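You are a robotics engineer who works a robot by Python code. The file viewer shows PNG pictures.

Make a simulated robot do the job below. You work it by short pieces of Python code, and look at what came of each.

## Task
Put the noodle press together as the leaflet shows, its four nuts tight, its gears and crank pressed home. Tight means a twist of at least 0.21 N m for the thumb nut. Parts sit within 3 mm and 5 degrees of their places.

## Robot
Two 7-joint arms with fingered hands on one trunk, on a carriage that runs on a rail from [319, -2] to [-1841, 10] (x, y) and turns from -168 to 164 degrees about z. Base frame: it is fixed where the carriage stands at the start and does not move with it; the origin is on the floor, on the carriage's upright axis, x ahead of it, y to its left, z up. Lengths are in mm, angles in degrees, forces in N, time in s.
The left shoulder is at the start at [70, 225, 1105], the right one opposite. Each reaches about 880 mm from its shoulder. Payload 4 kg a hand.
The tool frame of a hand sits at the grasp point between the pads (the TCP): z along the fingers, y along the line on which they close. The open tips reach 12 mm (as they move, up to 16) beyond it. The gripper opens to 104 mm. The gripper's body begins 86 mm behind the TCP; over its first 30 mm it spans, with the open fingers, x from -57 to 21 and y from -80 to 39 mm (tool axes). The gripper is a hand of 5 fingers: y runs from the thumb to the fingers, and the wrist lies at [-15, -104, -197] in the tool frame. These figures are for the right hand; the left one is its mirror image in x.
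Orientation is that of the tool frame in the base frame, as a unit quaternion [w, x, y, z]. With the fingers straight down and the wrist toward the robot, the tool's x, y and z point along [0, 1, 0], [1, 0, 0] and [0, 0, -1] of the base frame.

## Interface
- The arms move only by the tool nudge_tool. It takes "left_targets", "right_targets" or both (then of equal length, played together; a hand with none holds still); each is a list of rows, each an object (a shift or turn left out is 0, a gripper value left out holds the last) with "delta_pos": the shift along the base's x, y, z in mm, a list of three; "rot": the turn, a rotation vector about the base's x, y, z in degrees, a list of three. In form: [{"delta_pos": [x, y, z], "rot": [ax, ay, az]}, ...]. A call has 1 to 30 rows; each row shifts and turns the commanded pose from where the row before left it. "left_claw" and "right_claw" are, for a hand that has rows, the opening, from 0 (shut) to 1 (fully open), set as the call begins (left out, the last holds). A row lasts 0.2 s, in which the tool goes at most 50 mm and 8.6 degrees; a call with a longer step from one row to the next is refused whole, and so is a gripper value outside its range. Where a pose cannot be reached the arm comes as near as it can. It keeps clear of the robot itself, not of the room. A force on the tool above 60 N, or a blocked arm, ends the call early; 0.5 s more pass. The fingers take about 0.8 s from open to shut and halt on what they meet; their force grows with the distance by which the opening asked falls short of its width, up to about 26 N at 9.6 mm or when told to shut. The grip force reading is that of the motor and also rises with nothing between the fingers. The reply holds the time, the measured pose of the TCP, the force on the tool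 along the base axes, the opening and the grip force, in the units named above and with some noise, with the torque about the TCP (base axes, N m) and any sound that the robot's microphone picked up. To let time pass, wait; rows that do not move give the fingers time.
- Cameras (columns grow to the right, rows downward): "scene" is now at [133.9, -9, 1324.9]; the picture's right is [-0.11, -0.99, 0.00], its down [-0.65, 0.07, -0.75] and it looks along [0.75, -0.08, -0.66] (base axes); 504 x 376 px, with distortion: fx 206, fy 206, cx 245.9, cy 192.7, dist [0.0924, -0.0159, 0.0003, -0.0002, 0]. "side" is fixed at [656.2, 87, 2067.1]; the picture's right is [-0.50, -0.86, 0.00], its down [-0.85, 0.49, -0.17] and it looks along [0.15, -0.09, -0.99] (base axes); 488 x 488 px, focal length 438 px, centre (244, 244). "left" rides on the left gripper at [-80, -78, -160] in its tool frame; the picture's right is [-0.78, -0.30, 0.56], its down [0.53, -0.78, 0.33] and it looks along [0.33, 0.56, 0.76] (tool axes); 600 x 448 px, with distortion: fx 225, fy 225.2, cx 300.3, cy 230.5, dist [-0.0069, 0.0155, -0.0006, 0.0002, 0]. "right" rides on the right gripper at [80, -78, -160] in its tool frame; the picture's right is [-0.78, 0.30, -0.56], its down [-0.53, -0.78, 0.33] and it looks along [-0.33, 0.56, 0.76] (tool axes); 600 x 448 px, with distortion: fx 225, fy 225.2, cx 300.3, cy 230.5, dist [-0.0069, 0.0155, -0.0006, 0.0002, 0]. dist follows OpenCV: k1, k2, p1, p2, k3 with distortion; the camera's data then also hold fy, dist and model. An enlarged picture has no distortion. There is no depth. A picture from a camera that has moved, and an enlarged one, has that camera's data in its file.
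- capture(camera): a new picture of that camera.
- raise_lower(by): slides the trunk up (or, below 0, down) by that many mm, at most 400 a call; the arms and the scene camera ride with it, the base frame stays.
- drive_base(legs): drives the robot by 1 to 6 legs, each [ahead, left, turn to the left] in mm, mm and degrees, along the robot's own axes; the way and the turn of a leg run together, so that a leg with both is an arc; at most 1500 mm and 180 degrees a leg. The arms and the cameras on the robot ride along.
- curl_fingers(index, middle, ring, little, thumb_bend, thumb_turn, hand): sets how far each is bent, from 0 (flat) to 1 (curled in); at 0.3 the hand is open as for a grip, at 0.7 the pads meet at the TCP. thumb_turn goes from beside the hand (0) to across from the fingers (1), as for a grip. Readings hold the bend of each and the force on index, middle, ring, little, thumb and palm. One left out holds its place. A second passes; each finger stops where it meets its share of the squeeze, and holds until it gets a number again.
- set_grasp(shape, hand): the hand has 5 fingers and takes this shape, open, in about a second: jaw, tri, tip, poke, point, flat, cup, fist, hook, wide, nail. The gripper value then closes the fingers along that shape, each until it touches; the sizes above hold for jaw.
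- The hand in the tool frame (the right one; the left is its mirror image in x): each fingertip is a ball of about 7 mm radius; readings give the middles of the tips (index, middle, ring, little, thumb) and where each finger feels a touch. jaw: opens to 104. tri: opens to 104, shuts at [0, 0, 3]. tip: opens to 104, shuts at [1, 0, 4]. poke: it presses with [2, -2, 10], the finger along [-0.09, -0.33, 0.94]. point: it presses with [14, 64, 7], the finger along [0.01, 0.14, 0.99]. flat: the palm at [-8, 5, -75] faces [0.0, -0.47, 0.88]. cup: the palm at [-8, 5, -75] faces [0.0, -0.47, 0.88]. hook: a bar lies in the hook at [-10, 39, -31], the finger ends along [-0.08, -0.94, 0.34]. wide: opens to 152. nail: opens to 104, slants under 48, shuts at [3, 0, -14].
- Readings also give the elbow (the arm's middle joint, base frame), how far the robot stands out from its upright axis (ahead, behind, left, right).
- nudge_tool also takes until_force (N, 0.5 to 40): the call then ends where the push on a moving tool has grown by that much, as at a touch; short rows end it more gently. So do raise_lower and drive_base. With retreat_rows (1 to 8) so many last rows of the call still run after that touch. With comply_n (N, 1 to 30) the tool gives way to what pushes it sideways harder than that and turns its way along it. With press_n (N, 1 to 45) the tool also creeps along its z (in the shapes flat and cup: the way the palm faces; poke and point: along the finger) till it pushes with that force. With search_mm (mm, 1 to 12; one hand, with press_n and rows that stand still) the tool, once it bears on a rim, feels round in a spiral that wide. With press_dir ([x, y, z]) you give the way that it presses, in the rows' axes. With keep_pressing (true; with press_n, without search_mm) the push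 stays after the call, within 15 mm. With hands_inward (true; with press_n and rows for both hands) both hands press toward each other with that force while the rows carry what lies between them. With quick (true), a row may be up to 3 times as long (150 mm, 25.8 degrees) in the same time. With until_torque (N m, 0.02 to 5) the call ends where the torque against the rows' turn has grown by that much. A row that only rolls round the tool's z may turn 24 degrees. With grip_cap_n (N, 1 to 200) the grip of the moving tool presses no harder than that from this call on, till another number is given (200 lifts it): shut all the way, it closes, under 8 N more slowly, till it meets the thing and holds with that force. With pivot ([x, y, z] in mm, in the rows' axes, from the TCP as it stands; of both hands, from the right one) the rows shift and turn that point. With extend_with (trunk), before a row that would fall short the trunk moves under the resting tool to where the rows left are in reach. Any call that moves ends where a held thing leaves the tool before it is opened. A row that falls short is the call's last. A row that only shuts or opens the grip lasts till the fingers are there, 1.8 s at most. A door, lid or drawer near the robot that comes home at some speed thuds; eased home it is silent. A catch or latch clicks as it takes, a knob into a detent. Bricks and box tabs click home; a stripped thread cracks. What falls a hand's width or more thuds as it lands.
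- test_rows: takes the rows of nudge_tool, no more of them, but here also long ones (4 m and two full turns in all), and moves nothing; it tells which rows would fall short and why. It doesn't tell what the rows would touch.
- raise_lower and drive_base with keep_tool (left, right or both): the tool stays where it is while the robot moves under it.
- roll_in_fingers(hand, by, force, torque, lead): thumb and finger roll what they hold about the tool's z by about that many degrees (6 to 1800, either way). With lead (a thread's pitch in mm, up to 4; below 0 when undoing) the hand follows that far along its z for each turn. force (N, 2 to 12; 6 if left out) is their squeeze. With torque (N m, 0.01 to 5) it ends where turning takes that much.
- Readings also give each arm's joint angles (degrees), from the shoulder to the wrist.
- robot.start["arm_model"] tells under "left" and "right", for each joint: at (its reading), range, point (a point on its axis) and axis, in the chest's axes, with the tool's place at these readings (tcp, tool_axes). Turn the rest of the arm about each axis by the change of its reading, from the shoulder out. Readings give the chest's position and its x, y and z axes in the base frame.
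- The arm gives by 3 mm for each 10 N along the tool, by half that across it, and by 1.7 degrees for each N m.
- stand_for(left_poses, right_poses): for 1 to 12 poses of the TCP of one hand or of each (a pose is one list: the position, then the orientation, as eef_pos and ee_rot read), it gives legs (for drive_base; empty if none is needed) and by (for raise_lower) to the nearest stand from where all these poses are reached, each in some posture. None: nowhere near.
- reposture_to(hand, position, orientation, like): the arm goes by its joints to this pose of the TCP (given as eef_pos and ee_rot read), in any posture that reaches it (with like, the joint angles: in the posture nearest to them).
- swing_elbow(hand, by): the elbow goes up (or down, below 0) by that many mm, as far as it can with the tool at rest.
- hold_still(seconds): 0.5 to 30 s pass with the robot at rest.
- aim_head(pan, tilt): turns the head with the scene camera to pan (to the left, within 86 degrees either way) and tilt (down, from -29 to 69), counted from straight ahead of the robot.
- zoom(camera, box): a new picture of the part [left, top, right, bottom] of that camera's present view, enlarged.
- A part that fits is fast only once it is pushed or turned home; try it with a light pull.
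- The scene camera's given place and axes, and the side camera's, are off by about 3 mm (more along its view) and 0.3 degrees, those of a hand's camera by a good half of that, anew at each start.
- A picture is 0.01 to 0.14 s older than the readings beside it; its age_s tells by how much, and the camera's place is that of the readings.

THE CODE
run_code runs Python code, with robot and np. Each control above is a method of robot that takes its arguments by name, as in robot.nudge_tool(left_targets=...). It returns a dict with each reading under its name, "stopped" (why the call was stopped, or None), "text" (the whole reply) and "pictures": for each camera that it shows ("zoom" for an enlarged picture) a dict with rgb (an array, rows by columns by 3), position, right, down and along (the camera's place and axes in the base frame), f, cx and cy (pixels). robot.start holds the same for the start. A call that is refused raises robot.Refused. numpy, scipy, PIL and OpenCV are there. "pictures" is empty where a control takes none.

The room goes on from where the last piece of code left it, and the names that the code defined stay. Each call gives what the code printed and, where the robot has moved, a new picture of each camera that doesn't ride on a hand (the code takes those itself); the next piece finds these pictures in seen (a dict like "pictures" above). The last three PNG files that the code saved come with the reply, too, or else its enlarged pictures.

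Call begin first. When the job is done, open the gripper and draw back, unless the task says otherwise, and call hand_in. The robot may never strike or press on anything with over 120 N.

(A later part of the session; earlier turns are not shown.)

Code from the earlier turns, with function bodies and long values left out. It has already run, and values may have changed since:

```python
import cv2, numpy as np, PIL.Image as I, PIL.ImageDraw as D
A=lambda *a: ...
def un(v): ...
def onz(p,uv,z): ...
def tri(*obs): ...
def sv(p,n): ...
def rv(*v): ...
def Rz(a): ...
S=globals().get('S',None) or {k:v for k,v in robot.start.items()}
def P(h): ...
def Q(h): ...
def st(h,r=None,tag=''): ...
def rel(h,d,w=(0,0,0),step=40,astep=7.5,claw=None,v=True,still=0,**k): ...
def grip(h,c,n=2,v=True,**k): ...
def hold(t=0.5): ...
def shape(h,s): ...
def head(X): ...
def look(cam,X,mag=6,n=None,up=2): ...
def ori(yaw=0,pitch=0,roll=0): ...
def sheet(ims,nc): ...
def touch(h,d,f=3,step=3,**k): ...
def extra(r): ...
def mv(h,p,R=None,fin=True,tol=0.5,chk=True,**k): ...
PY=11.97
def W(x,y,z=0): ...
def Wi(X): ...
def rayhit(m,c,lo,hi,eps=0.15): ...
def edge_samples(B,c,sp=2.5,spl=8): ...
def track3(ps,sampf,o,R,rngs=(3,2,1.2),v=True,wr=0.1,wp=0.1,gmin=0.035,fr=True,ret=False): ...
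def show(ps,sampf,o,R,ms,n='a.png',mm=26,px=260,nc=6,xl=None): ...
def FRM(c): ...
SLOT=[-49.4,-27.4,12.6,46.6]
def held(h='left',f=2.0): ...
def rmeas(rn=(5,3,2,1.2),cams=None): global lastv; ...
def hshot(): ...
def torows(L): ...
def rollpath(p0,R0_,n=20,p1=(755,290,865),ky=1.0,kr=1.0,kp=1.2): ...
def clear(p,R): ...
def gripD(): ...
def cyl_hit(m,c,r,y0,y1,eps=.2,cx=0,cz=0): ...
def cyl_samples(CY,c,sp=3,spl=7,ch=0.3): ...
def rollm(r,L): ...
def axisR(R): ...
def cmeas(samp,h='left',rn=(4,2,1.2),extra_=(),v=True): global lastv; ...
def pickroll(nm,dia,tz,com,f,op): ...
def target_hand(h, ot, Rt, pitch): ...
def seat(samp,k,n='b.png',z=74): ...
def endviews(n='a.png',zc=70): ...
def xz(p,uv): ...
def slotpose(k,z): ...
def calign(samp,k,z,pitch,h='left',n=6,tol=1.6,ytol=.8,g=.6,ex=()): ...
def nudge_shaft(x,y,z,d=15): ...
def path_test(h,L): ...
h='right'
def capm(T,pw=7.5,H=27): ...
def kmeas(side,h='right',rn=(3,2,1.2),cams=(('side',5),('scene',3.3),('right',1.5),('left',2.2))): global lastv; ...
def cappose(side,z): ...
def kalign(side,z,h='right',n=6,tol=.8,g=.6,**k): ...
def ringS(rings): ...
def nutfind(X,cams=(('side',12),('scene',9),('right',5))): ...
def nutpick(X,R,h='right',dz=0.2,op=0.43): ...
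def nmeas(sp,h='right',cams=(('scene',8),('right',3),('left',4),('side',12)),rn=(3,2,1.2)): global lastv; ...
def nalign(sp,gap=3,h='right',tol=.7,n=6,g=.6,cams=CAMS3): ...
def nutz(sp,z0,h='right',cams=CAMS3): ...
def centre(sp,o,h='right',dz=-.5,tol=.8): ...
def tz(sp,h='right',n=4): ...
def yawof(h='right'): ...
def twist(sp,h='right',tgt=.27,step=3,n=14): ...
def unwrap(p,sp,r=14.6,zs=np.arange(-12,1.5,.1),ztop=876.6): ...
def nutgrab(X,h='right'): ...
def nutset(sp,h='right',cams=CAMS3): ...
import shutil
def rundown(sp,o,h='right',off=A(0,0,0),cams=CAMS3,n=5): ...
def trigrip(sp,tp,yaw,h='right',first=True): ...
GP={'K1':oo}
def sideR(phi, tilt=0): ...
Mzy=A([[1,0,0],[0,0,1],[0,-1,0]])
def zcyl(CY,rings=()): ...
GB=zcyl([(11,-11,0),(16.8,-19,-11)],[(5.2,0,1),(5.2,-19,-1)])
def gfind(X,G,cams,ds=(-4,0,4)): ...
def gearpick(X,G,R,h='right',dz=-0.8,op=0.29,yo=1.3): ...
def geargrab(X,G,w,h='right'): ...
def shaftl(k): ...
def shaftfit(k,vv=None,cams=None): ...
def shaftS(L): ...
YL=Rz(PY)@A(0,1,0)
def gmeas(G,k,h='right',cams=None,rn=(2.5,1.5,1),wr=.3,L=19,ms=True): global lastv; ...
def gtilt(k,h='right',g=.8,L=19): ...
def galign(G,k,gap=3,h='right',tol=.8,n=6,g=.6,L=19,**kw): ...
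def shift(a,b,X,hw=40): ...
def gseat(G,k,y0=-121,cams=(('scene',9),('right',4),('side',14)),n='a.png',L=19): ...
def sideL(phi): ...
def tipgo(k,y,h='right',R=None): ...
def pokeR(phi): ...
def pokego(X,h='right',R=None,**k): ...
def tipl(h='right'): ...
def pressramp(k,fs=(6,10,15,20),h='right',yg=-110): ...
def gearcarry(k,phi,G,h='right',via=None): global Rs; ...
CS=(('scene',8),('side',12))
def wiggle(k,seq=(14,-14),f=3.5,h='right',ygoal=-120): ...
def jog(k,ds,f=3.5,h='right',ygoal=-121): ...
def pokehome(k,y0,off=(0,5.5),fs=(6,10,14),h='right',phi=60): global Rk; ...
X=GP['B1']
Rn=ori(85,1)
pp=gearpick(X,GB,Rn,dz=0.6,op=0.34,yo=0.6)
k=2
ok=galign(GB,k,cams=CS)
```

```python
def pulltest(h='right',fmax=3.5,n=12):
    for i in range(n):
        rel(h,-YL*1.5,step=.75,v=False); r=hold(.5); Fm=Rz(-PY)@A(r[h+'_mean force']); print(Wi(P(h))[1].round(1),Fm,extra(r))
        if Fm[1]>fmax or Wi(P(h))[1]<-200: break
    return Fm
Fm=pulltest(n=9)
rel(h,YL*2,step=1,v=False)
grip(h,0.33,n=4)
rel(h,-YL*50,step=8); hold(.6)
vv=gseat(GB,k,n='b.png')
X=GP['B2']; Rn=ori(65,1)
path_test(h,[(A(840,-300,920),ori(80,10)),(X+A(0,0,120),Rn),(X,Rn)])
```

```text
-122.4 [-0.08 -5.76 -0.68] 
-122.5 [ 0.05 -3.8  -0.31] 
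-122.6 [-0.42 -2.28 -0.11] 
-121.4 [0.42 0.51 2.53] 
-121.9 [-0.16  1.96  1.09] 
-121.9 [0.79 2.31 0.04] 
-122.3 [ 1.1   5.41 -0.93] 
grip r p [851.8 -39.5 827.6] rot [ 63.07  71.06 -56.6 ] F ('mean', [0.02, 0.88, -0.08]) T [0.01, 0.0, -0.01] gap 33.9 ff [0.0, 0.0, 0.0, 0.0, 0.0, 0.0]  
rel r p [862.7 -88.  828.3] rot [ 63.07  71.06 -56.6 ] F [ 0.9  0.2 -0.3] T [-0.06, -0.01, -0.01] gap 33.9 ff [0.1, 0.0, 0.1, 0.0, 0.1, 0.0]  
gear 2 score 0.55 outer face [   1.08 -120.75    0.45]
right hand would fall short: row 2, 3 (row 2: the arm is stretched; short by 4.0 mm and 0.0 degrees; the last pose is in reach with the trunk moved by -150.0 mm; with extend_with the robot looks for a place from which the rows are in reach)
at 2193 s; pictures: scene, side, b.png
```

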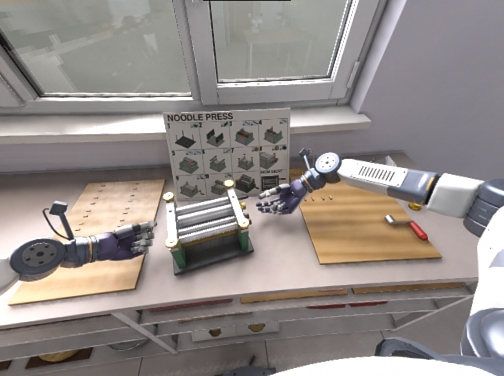

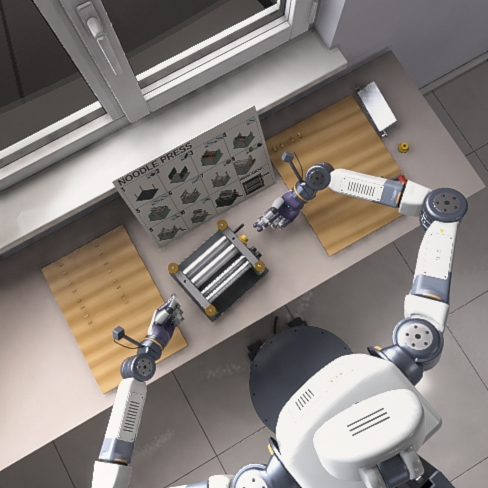

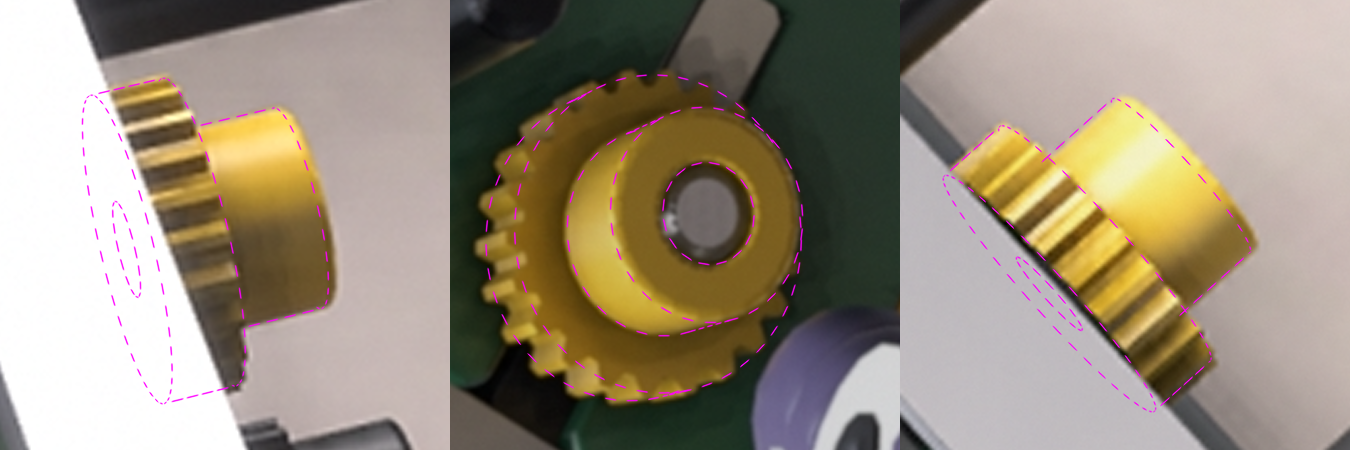

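```python
Rn=ori(15,1)
path_test(h,[(A(840,-300,920),ori(70,10)),(X+A(0,0,120),Rn),(X,Rn)])
mv(h,A(840,-300,920),ori(70,10),fin=False)
mv(h,X+A(0,0,120),Rn,fin=False); head(X)
ims=[look('right',X+A(40,0,0),2,None,1.5)['rgb'],look('scene',X+A(40,0,0),5,None,1.5)['rgb']]
sv(sheet(ims,2),'b.png')
```

```text
every row is in reach
go err 2.0/0.3 r p [ 839.8 -298.7  921.5] rot [ 5.87 -8.98 69.69] F [-0.4  0.3 -0.2] T [0.01, -0.02, 0.0] gap 33.7 ff [0.0, 0.1, 0.1, 0.0, 0.1, 0.1]  
go err 4.0/0.5 r p [ 861.1 -625.1  877.6] rot [ 0.49 -0.65 14.95] F [ 0.2  0.3 -0.3] T [0.02, 0.0, 0.02] gap 33.7 ff [0.1, 0.0, 0.0, 0.1, 0.1, 0.0]
at 2201 s; pictures: scene, side, b.png
```

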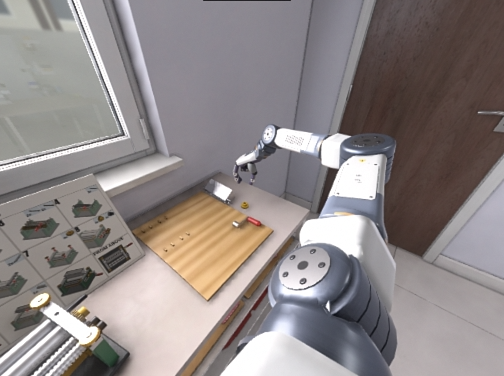

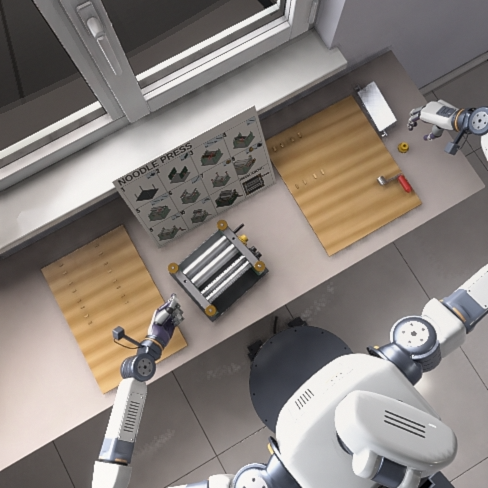

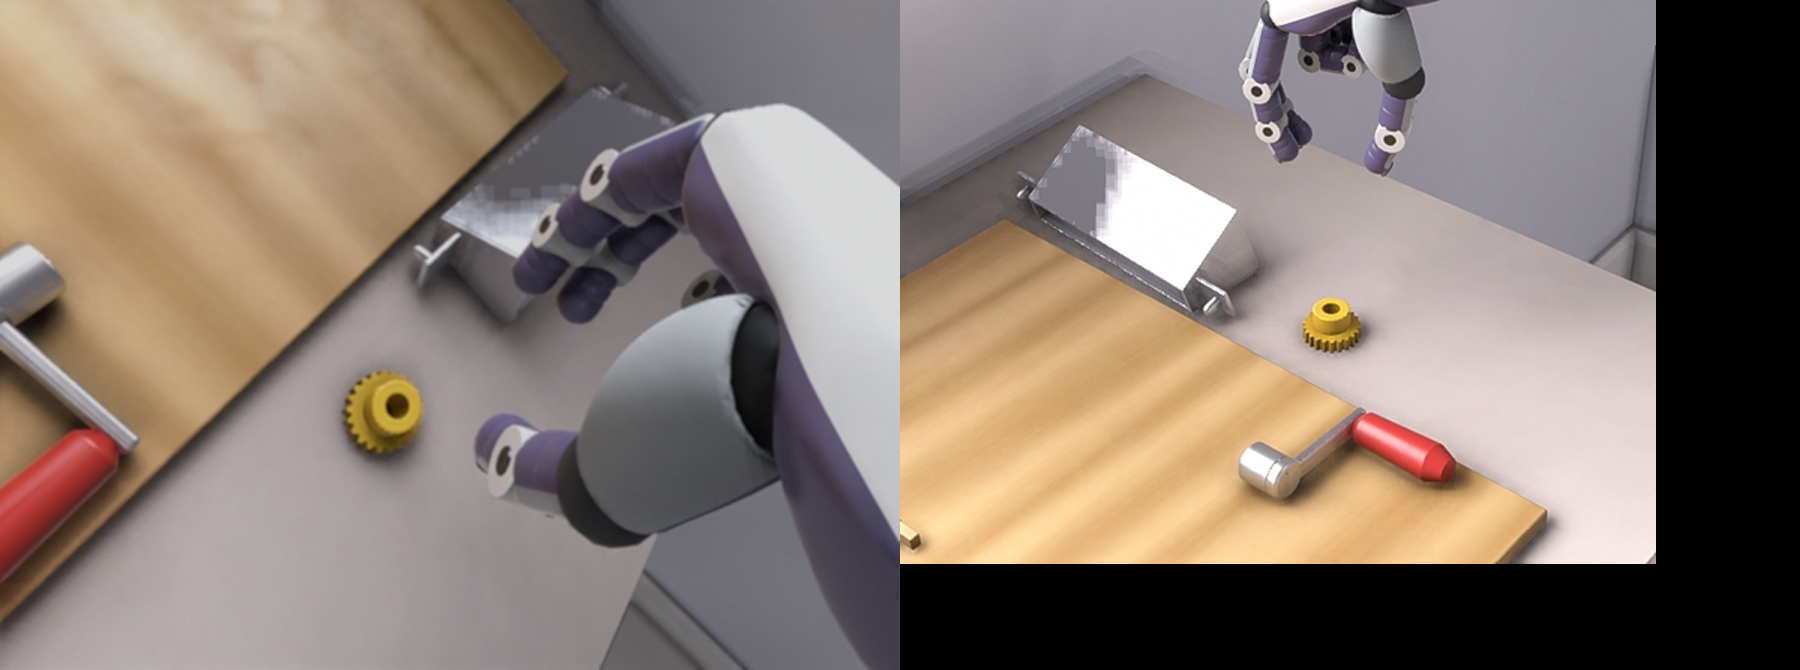

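```python
a=look('right',X+A(40,0,0),2,None,1.5); b=look('scene',X+A(40,0,0),5,None,1.5)
for ua,ub in(((417,288),(1234-900,314)),((444,216),(1187-900,287))):
    print(tri((a,ua),(b,ub)))
X,vv=gfind(X,GB,(('side',16),('scene',12),('right',5)),ds=(-2,0,2))
```

```text
(array([ 918.82, -599.78,  744.34]), array([1.01, 1.01]))
(array([ 943.91, -584.45,  763.59]), array([0.94, 0.94]))
0.52 [ 864.71 -625.08  759.45]
at 2201 s; pictures: 4208_zoom.png, 4210_zoom.png, 4212_zoom.png
```

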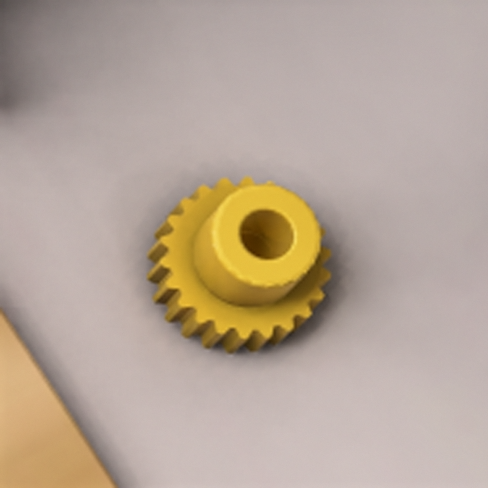

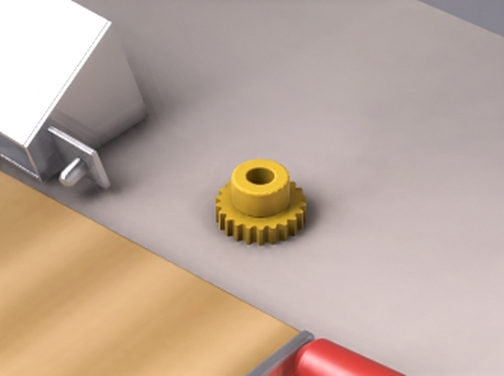

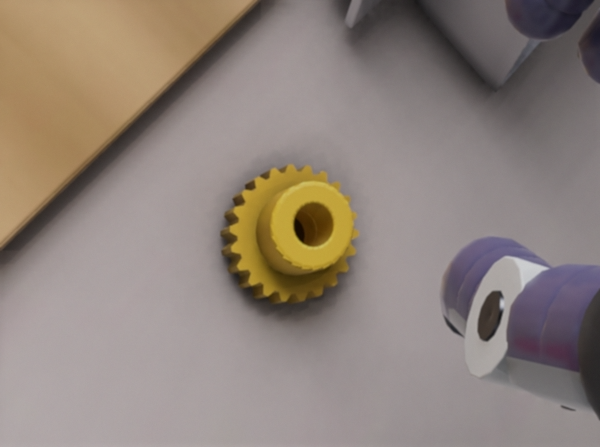

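```python
X[2]=759.7
pp=gearpick(X,GB,ori(8,1),dz=0.6,op=0.32,yo=0.6)
if np.linalg.norm(P(h)-pp)<2.2:
    geargrab(X,GB,21); shutil.copy('a.png','b.png')
    k=3
    path_test(h,[(W(SLOT[3],-120,73.5),sideR(70))])
    o,R=gearcarry(k,70,GB,via=[(A(840,-330,920),ori(70,10))])
    print(S['right_joint angles'], P(h)+Q(h)@A(80,-78,-160))
```

```text
go err 1.9/0.5 r p [ 865.9 -625.7  819.9] rot [ 0.24 -1.22  8.44] F [-0.4  0.1 -1.1] T [0.02, 0.02, 0.0] gap 32.5 ff [0.1, 0.0, 0.0, 0.0, 0.0, 0.0]  
go err 1.8/0.2 r p [ 864.2 -626.9  776.9] rot [ 0.   -0.81  7.95] F [-0.3 -0.4 -0.3] T [0.01, 0.0, -0.06] gap 32.5 ff [0.0, 0.0, 0.1, 0.0, 0.1, 0.0]  
fine 2 err [ 0.79  0.36 -0.39]/0.09 r p [ 864.9 -624.8  775.9] rot [ 0.   -0.97  7.95] F [-0.7  0.1  0.3] T [-0.01, -0.01, 0.02] gap 32.5 ff [0.0, 0.0, 0.1, 0.0, 0.0, 0.1]  
trk n [96] mad 0.20 score 0.69
hand cam says [-1.22 -0.78  0.  ]
touch r p [ 862.5 -625.1  760.7] rot [ 0.   -0.81  7.95] F [-0.7  0.6  0.5] T [0.03, 0.02, 0.0] gap 32.5 ff [0.0, 0.1, 0.0, 0.1, 0.0, 0.0]  
centre err [-0.81  0.55  0.51]
err [-0.81  0.55  0.51] [[ 885.48 -613.44  757.7 ]
 [ 887.93 -630.97  757.52]
 [ 838.26 -628.92  757.38]]
grip r p [ 862.8 -624.9  760.8] rot [ 0.   -0.97  7.95] F ('mean', [-0.04, -0.05, 0.1]) T [-0.02, 0.0, -0.03] gap 15.3 ff [1.4, 1.1, 0.0, 0.0, 2.2, 0.0]  
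[[  8.8  12.1   3.6]
 [ -7.7  15.1   3.7]
 [ -0.2 -18.4   3.4]] [[5.7, 7.6, 4.0], [-5.6, 7.9, 4.1], None, None, [-0.4, -11.2, 2.9]]
grip r p [ 862.8 -624.9  760.8] rot [ 0.   -0.97  7.95] F ('mean', [-0.05, -0.14, 0.07]) T [-0.01, 0.04, 0.0] gap 14.3 ff [6.0, 5.5, 0.0, 0.1, 11.3, 0.0]  
[[  8.8  12.1   3.6]
 [ -8.6  13.9   3.3]
 [  0.2 -14.8   2.2]] [[7.2, 7.6, 3.9], [-7.8, 9.8, 2.5], None, None, [0.1, -10.6, 2.6]]
rel r p [ 863.7 -624.5  786. ] rot [ 0.   -0.97  7.95] F [ 0.3  0.2 -0.4] T [-0.01, -0.01, 0.01] gap 14.3 ff [6.0, 5.6, 0.0, 0.1, 11.3, 0.0]  
trk n [53, 43] mad 0.33 score 0.54
[ 864.01 -625.13  785.98] [-3.76 -1.59 -5.06] [-0.76  0.21  0.02]
every row is in reach
every row is in reach
go err 1.8/0.3 r p [ 863.2 -625.   888.4] rot [-0.08 -1.22  7.86] F [-0.4  0.2 -0.2] T [0.0, -0.02, 0.01] gap 14.2 ff [6.4, 5.6, 0.0, 0.0, 11.4, 0.0]  
go err 2.4/0.4 r p [ 841.1 -329.4  922. ] rot [ 6.39 -8.99 69.91] F [-1.  -0.8  0.8] T [0.0, 0.0, -0.04] gap 14.2 ff [6.3, 6.3, 0.1, 0.1, 11.8, 0.1]  
go err 2.4/0.6 r p [ 904.7 -132.   883.2] rot [ 70.38  61.79 -45.08] F [-0.8 -0.3 -1.4] T [-0.02, 0.01, 0.02] gap 14.2 ff [6.7, 6.1, 0.0, 0.1, 11.6, 0.0]  
go err 2.4/0.3 r p [898.8 -91.3 829.3] rot [ 70.55  60.86 -45.2 ] F [-0.1  0.1 -0.6] T [0.01, 0.03, 0.0] gap 14.2 ff [6.7, 6.2, 0.0, 0.0, 11.5, 0.0]  
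 t 2231.7 score 0.65 axis dx,dz deg [0.83 1.07] front [ -0.67 -22.65  -1.12] inhand [-3.27  1.26  2.38] [-1.06  0.8 ]
[59.5, 60.6, -76.9, 86.7, 132.8, -49.6, 76.0] [ 978.9  -238.38  930.6 ]
at 2232 s; pictures: scene, side, b.png, a.png
```

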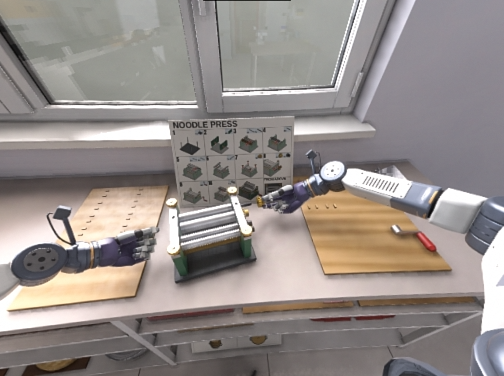

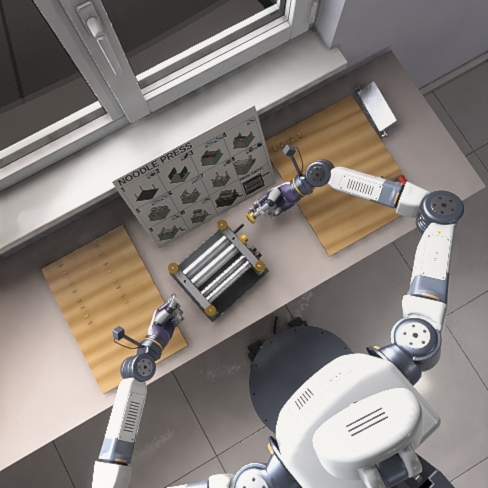

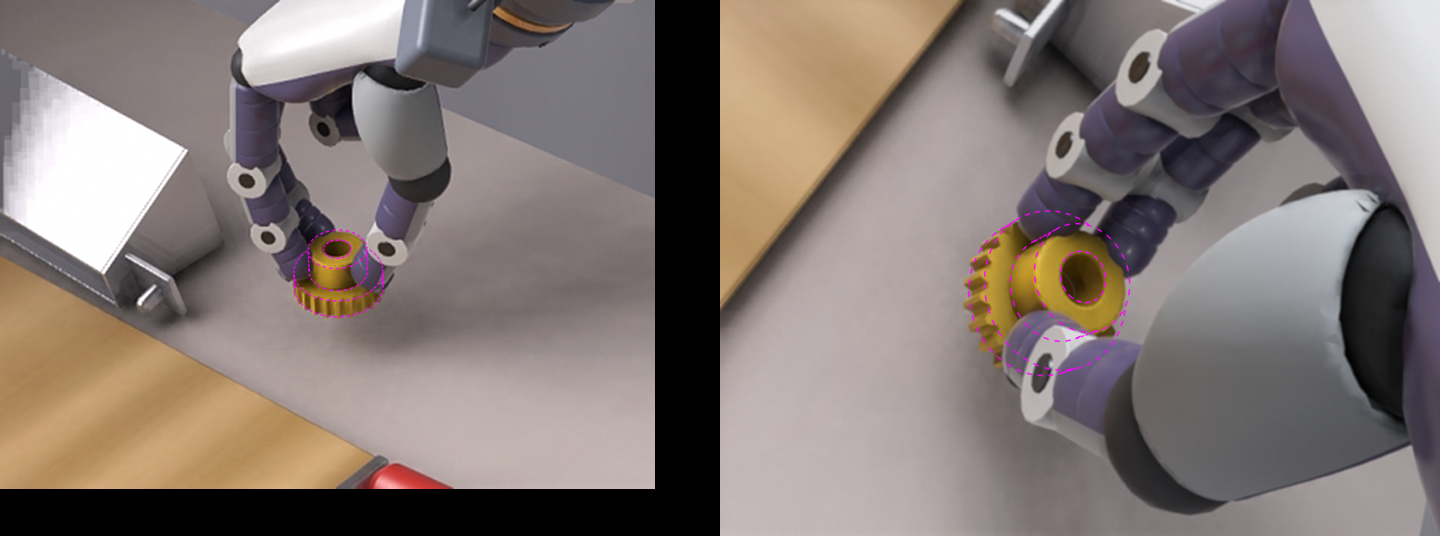

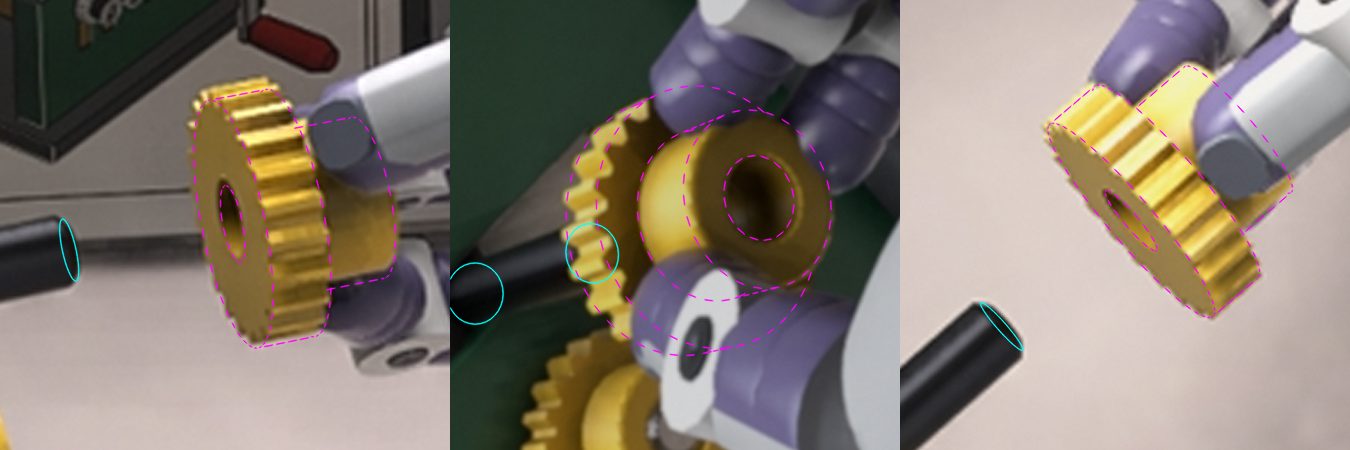

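```python
ok=galign(GB,k,cams=CS); print(ok)
if ok:
    r=touch(h,YL*24,f=4,step=1.5); r2=hold(.6); st(h,r2); print(Wi(P(h)))
    o,R=gmeas(GB,k,cams=CS)
    if not r['stopped']:
        r=touch(h,YL*24,f=4,step=1.5); r2=hold(.6); st(h,r2); print(Wi(P(h)))
        o,R=gmeas(GB,k,cams=CS)
```

```text
t 2231.7 score 0.85 axis dx,dz deg [0.21 1.13] front [ -0.98 -22.3    0.46] inhand [-2.84 -0.25  2.73] [-0.51  1.07]
 t 2234.1 score 0.81 axis dx,dz deg [0.12 0.78] front [-0.24 -3.21 -1.04] inhand [-2.13 -0.74  1.22] [-0.29  0.77]
 t 2235.8 score 0.82 axis dx,dz deg [0.07 0.82] front [ 0.07 -3.26 -1.32] inhand [-1.92 -0.36  1.18] [-0.26  0.82]
 t 2237.6 score 0.83 axis dx,dz deg [0.12 0.7 ] front [ 0.17 -3.31  0.44] inhand [-2.01  0.25  1.32] [-0.27  0.69]
True
touch r p [890.8 -54.3 828.9] rot [ 70.46  60.96 -45.2 ] F [0.5 0.7 0. ] T [0.0, 0.0, 0.01] gap 12.2 ff [6.7, 7.4, 0.0, 0.0, 10.8, 0.0] STOP stopped in row 16 (right hand): the force on the tool changed by as much as was asked; the commanded pose now lies on the row's line, as far along as the tool got 
 r p [890.8 -54.3 828.9] rot [ 70.55  60.86 -45.2 ] F ('mean', [0.5, 0.06, 0.66]) T [-0.02, 0.0, -0.01] gap 11.7 ff [7.2, 7.4, 0.1, 0.0, 10.2, 0.0]  
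[  48.22 -147.53   73.5 ]
 t 2241.9 score 0.78 axis dx,dz deg [2.1 2.8] front [ 0.05 14.72  0.27] inhand [-2.4  -0.14  1.44] [-2.77  2.  ]
at 2242 s; pictures: scene, side, a.png
```

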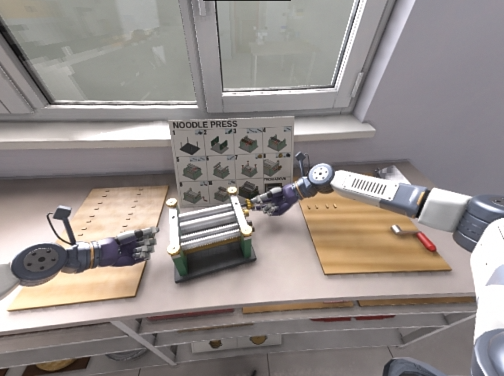

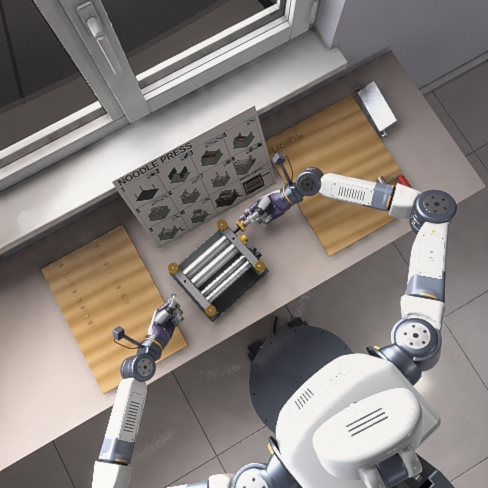

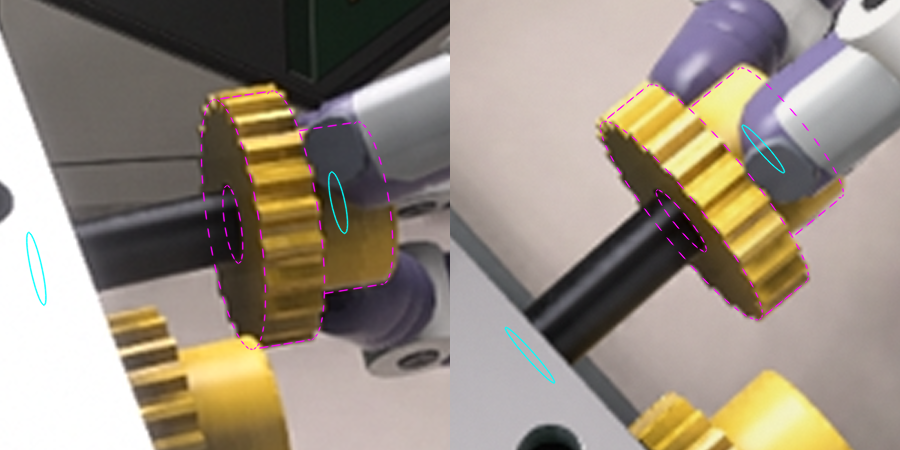

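```python
gtilt(k,g=.5,L=10)
for i in range(3):
    r=touch(h,YL*(-118.5-Wi(P(h))[1]),f=4,step=1.2); r2=hold(.6); print(Wi(P(h)),Rz(-PY)@A(r2['right_mean force']))
    o,R=gmeas(GB,k,cams=CS)
    if 'snap' in r['text'] or Wi(o)[1]>-123: break
```

```text
touch r p [886.3 -27.9 829.9] rot [ 69.1   60.37 -44.67] F [-0.4 -0.7  0.6] T [-0.02, 0.0, 0.04] gap 12.5 ff [6.2, 8.1, 0.0, 0.0, 10.3, 0.0] STOP stopped in row 25 (right hand): the force on the tool changed by as much as was asked; the commanded pose now lies on the row's line, as far along as the tool got heard: snap
[  49.29 -120.77   74.5 ] [-0.42 -0.75  0.18]
 t 2250.3 score 0.57 axis dx,dz deg [0.37 1.19] front [ 1.43 40.95 -0.95] inhand [-2.14  1.72  0.95] [-1.93  1.94]
at 2250 s; pictures: scene, side, a.png
```

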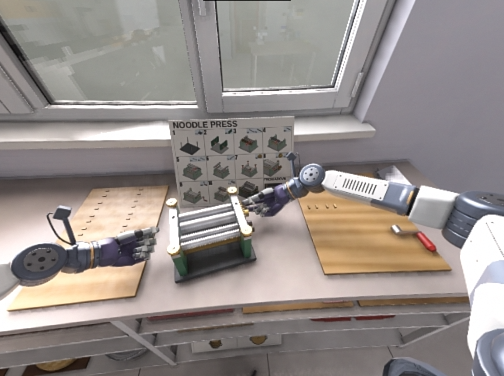

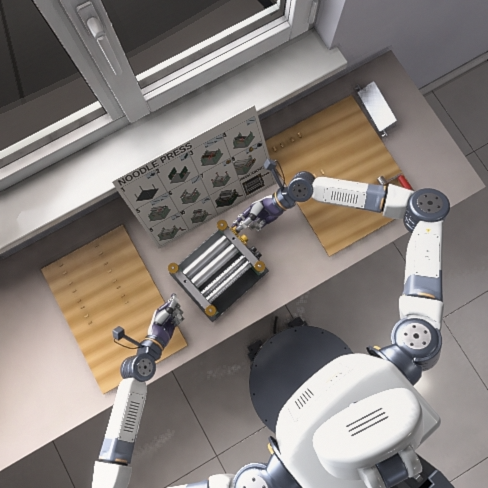

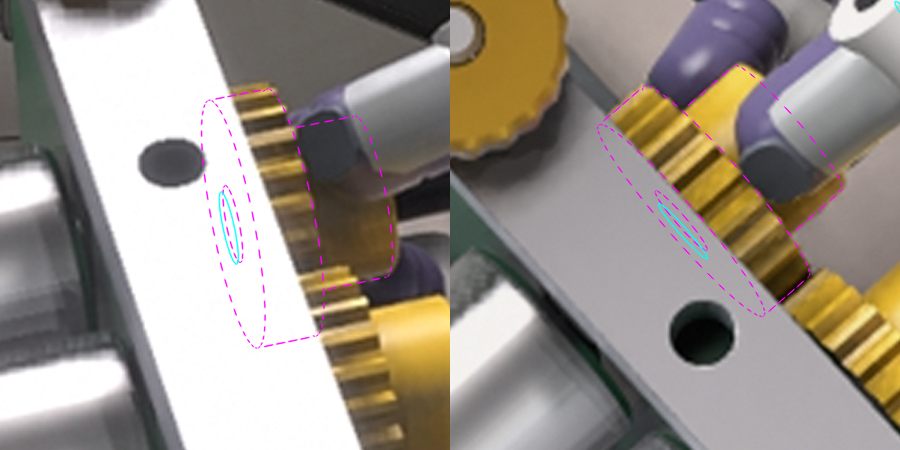

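```python
pressramp(k,(8,))
Fm=pulltest(n=8,fmax=3)
rel(h,YL*2,step=1,v=False)
grip(h,0.33,n=4)
rel(h,-YL*70,step=8); hold(.6)
vv=gseat(GB,k,n='b.png')
Xc=A(790,-530,762)
mv(h,A(850,-330,930),ori(70,10),fin=False)
mv(h,A(860,-490,900),ori(40,5),fin=False); head(Xc); hold(.5)
cv=[look('side',Xc,8,None,1.3),look('scene',Xc,7,None,1.3),look('right',Xc,2.2,None,1.1)]
sv(sheet([v['rgb'] for v in cv],3),'a.png')
```

```text
8 F [-1.1  -6.58  1.13] FL [ 0.78 -0.17 -0.8 ] tip [14.6 25.7 -4.6] gear [-0.    0.28] nut [ 0.03 -0.01] None 
-120.2 [-1.26 -5.27  0.51] 
-120.2 [-2.23 -3.23  1.44] 
-120.4 [-0.03 -1.7   1.2 ] 
-120.6 [0.29 1.11 1.86] 
-122.1 [-0.73  2.33  0.64] 
-122.4 [0.85 3.88 0.35] 
grip r p [885.8 -29.5 830. ] rot [ 69.12  60.57 -44.59] F ('mean', [-0.13, 0.94, 0.1]) T [0.0, 0.01, 0.02] gap 35.9 ff [0.0, 0.0, 0.0, 0.0, 0.0, 0.0]  
rel r p [900.4 -98.2 828.7] rot [ 69.18  60.45 -44.48] F [ 0.  -0.5  0.3] T [-0.04, 0.01, 0.0] gap 35.9 ff [0.0, 0.1, 0.0, 0.1, 0.0, 0.1]  
gear 3 score 0.46 outer face [   1.39 -120.83   -0.1 ]
go err 1.5/0.4 r p [ 851.  -329.1  930.6] rot [ 5.96 -8.9  69.45] F [ 0.4 -0.4  0.7] T [-0.03, -0.01, 0.04] gap 35.8 ff [0.0, 0.1, 0.1, 0.1, 0.0, 0.0]  
go err 3.1/0.3 r p [ 861.6 -492.5  899. ] rot [ 1.9  -4.55 39.87] F [ 0.2 -0.6 -0.8] T [-0.01, -0.05, 0.02] gap 35.7 ff [0.1, 0.1, 0.1, 0.0, 0.1, 0.1]
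at 2273 s; pictures: scene, side, b.png, a.png
```

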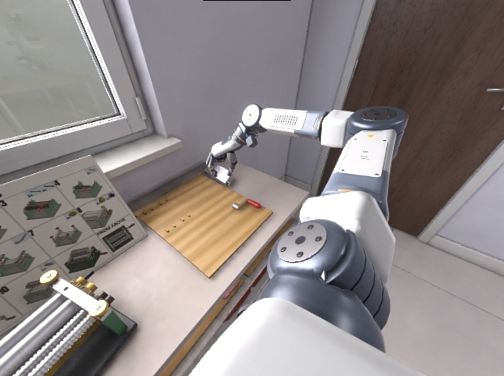

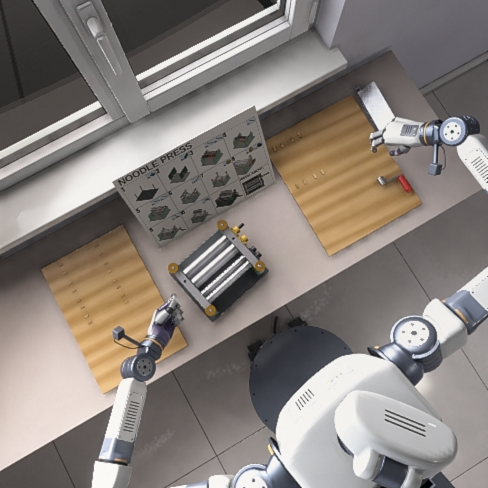

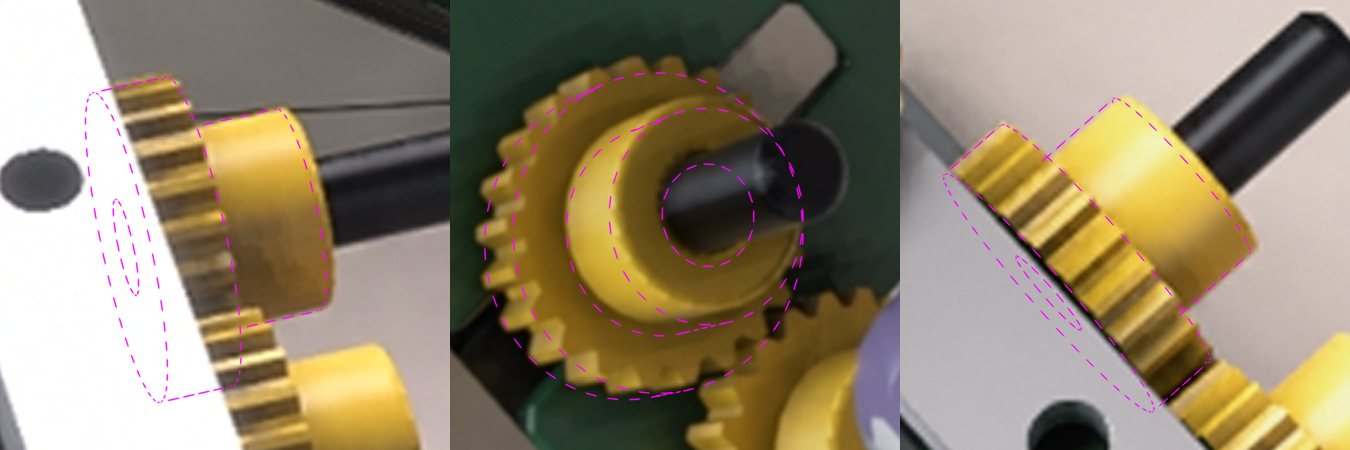

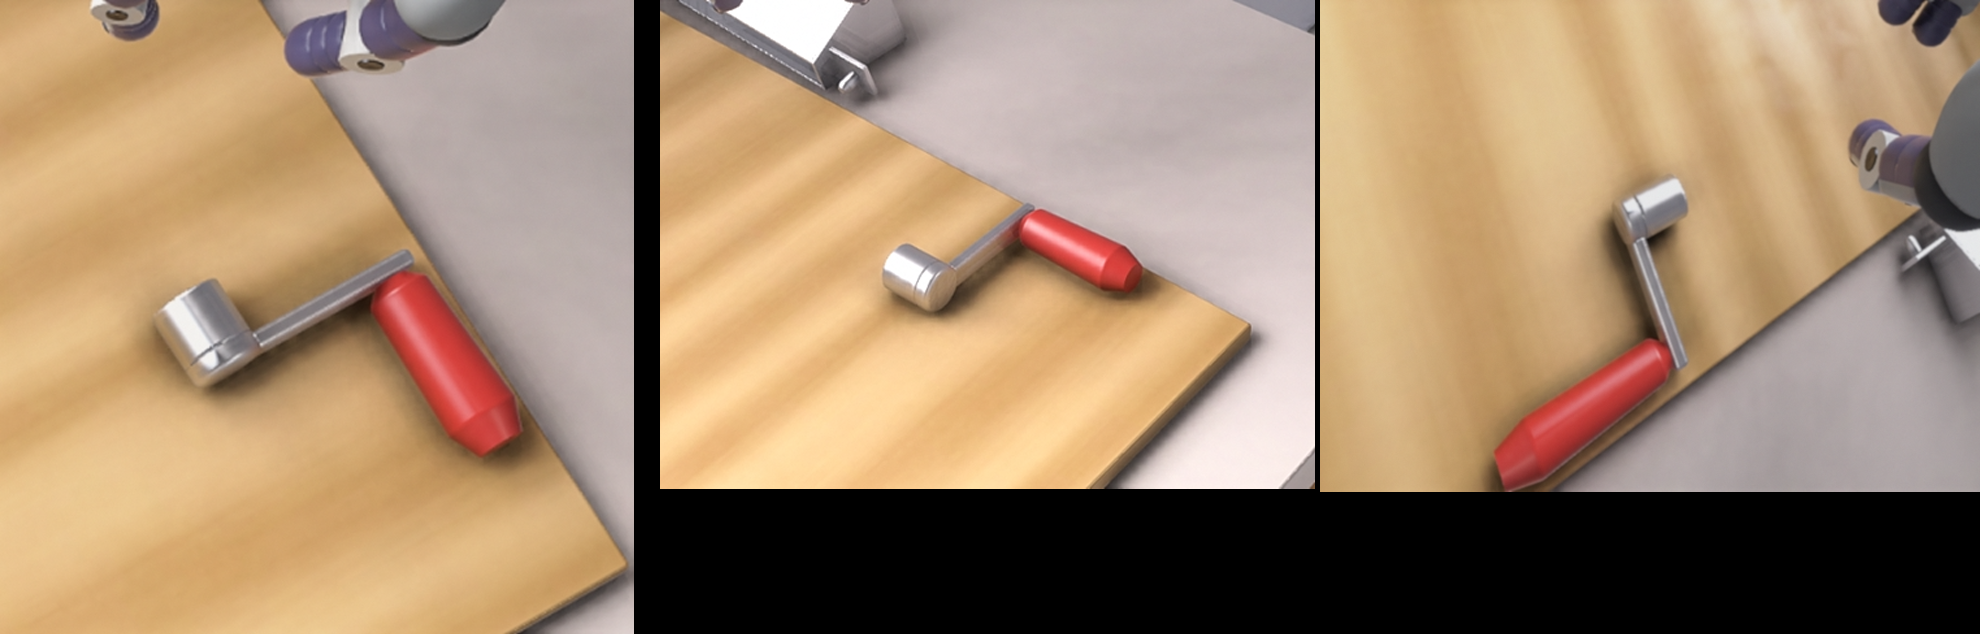

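```python
a,b,c=cv
pts={'hub open top':((186,292),(900-660,245),(1675-1320,178)),'handle tip':((497,447),(1134-660,276),(1500-1320,475)),'arm end top':((407,255),(1031-660,207),(1681-1320,362)),'hub back centre':((228,366),(938-660,288),None)}
for n,(u1,u2,u3) in pts.items():
    obs=[(p,u) for p,u in zip(cv,(u1,u2,u3)) if u]; print(n,tri(*obs))
def crankS(Lh=26,rh=10.5,La=60,T=6,Wd=12.5,rk=(8.8,10.8),zk=(31,76)):
    def f(c):
        m,d=zcyl([(rh,0,Lh)],[(5.2,0,-1)])(c)
        m2,d2=edge_samples([((rh,-Wd/2,Lh-T),(La+6,Wd/2,Lh))],c,2.5,2.5); k=~((m2[:,0]<rh+.5)); m2,d2=m2[k],d2[k]
        # handle silhouette (cone)
        cc=c-A(La,0,0); a0=np.arctan2(cc[1],cc[0]); rho=np.hypot(cc[0],cc[1]); m3=[];d3=[]
        for t in np.linspace(.04,.96,16):
            r=rk[0]+(rk[1]-rk[0])*t; z=zk[0]+(zk[1]-zk[0])*t
            if rho>r*1.1:
                for s in(-1,1):
                    an=a0+s*np.arccos(r/rho); m3.append((La+r*np.cos(an),r*np.sin(an),z)); d3.append((0,0,1))
        M_=np.r_[m,m2,A(m3).reshape(-1,3)]; D_=np.r_[d,d2,A(d3).reshape(-1,3)]
        ok=~cyl_hit(M_@Mzy.T,Mzy@c,rh,0,Lh,.3)&~cyl_hit(M_@Mzy.T,Mzy@c,rk[0],Lh+2,zk[1]+10,.4,La,0)&~rayhit(M_,c,(0,-Wd/2,Lh-T),(La+6,Wd/2,Lh),.3)
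        return M_[ok],D_[ok]
    return f
zc=un(A(-1,0.03,0)); xc=np.cross(A(0,0,1),zc); Rc=np.c_[xc,np.cross(zc,xc),zc]; print(Rc)
CR=crankS()
C=[track3(cv,CR,A(820+dx,-501+dy,761),Rc,rngs=(3,2,1.2),fr=False,v=False,ret=True) for dx in(-4,0,4) for dy in(-3,0,3)]
oc,Rc,s=max(C,key=lambda t:t[2]); print(oc,Rc,s)
show(cv,CR,oc,Rc,((30,0,40),),px=600,nc=3,mm=60)
```

```text
hub open top (array([ 813.14, -491.94,  779.53]), array([2.6 , 2.6 , 1.46]))
handle tip (array([ 730.73, -554.62,  762.32]), array([1.77, 0.58, 1.67]))
arm end top (array([ 793.26, -562.01,  763.33]), array([0.91, 0.25, 0.82]))
hub back centre (array([ 792.26, -496.17,  763.98]), array([0.38, 0.38]))
[[-0.03  0.   -1.  ]
 [-1.    0.    0.03]
 [ 0.    1.    0.  ]]
[ 816.08 -496.44  763.6 ] [[-0.01 -0.   -1.  ]
 [-1.   -0.07  0.01]
 [-0.07  1.   -0.  ]] 0.374749498997996
at 2273 s; pictures: a.png
```

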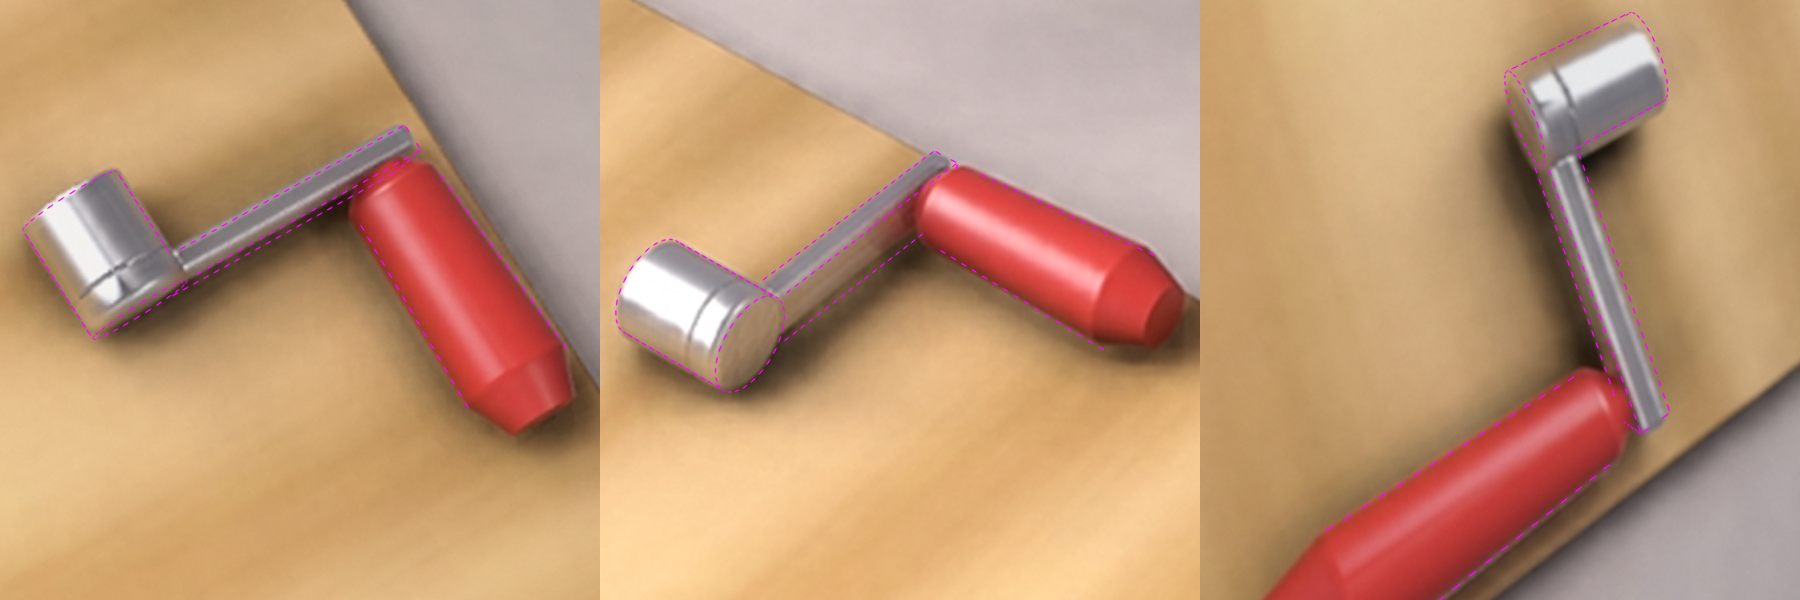

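```python
par=dict(Lh=25.,rh=10.,La=60.,T=5.,Wd=12.)
o0=A(817,-497.5,761.5); R0c=rv(un(Rc[:,2])*0)@Rc; zc=Rc[:,2].copy(); zc[2]=0; zc=un(zc); xc=np.cross(A(0,0,1),zc); R0c=np.c_[xc,np.cross(zc,xc),zc]
def ev(par):
    C=[track3(cv,crankS(**par),o0+A(dx,0,0),R0c,rngs=(2.5,1.5,1),fr=False,v=False,ret=True,wr=.3) for dx in(-1.5,1)]
    return max(C,key=lambda t:t[2])
best=ev(par); print(best[2])
for it in range(2):
    for kx,ds in(('Lh',(-1,1)),('rh',(-.5,.5)),('T',(-.7,.7)),('Wd',(-1.5,1.5)),('La',(-1,1))):
        for d in ds:
            p2=dict(par); p2[kx]+=d; e=ev(p2)
            if e[2]>best[2]+.005: best=e; par=p2
print(par,best)
oc,Rc,_=best; CR=crankS(**par)
show(cv,CR,oc,Rc,((30,0,30),),px=600,nc=3,mm=48)
```

```text
0.45790554414784396
{'Lh': 25.0, 'rh': 10.5, 'La': 60.0, 'T': 5.0, 'Wd': 10.5} (array([ 815.21, -495.7 ,  765.11]), array([[-0.  , -0.03, -1.  ],
       [-1.  , -0.05,  0.  ],
       [-0.06,  1.  , -0.03]]), 0.5192697768762677)
at 2273 s; pictures: a.png
```

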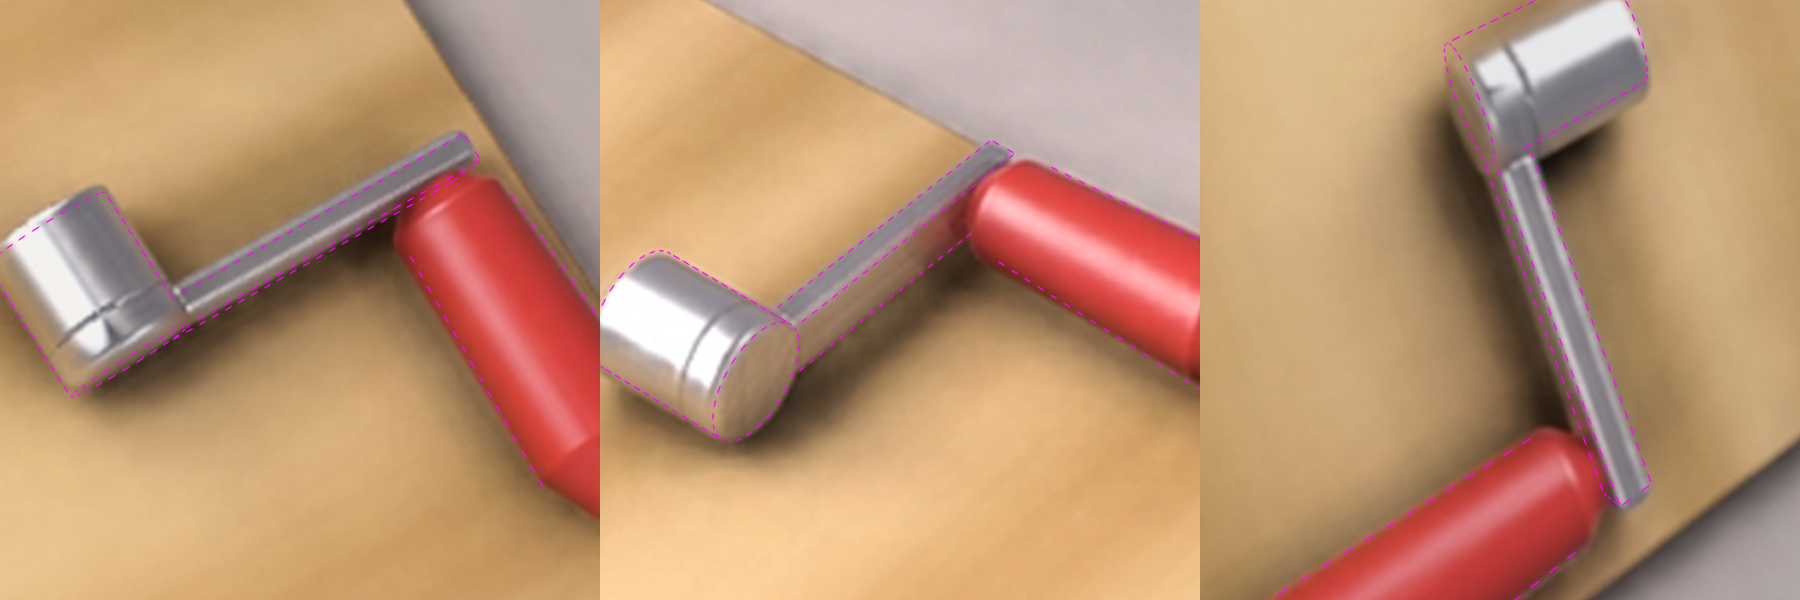

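```python
par=dict(Lh=25.,rh=10.,La=59.5,T=5.,Wd=12.,rk=(8.7,10.3),zk=(29.5,73.5)); CR=crankS(**par)
def crR(yaw): 
    zc=Rz(yaw)@A(-1,0,0); xc=np.cross(A(0,0,1),zc); return np.c_[xc,np.cross(zc,xc),zc]
for v,u in zip(cv,((228,366),(938-660,288),None)):
    if u: print(onz(v,u,760.8))
oc=A(818.0,-497.6,760.9); Rc=crR(-0.8)
show(cv,CR,oc,Rc,((8,0,14),(55,0,32)),px=450,nc=2,mm=26)
```

```text
[ 792.43 -497.96  760.8 ]
[ 794.5  -498.23  760.8 ]
at 2273 s; pictures: a.png
```

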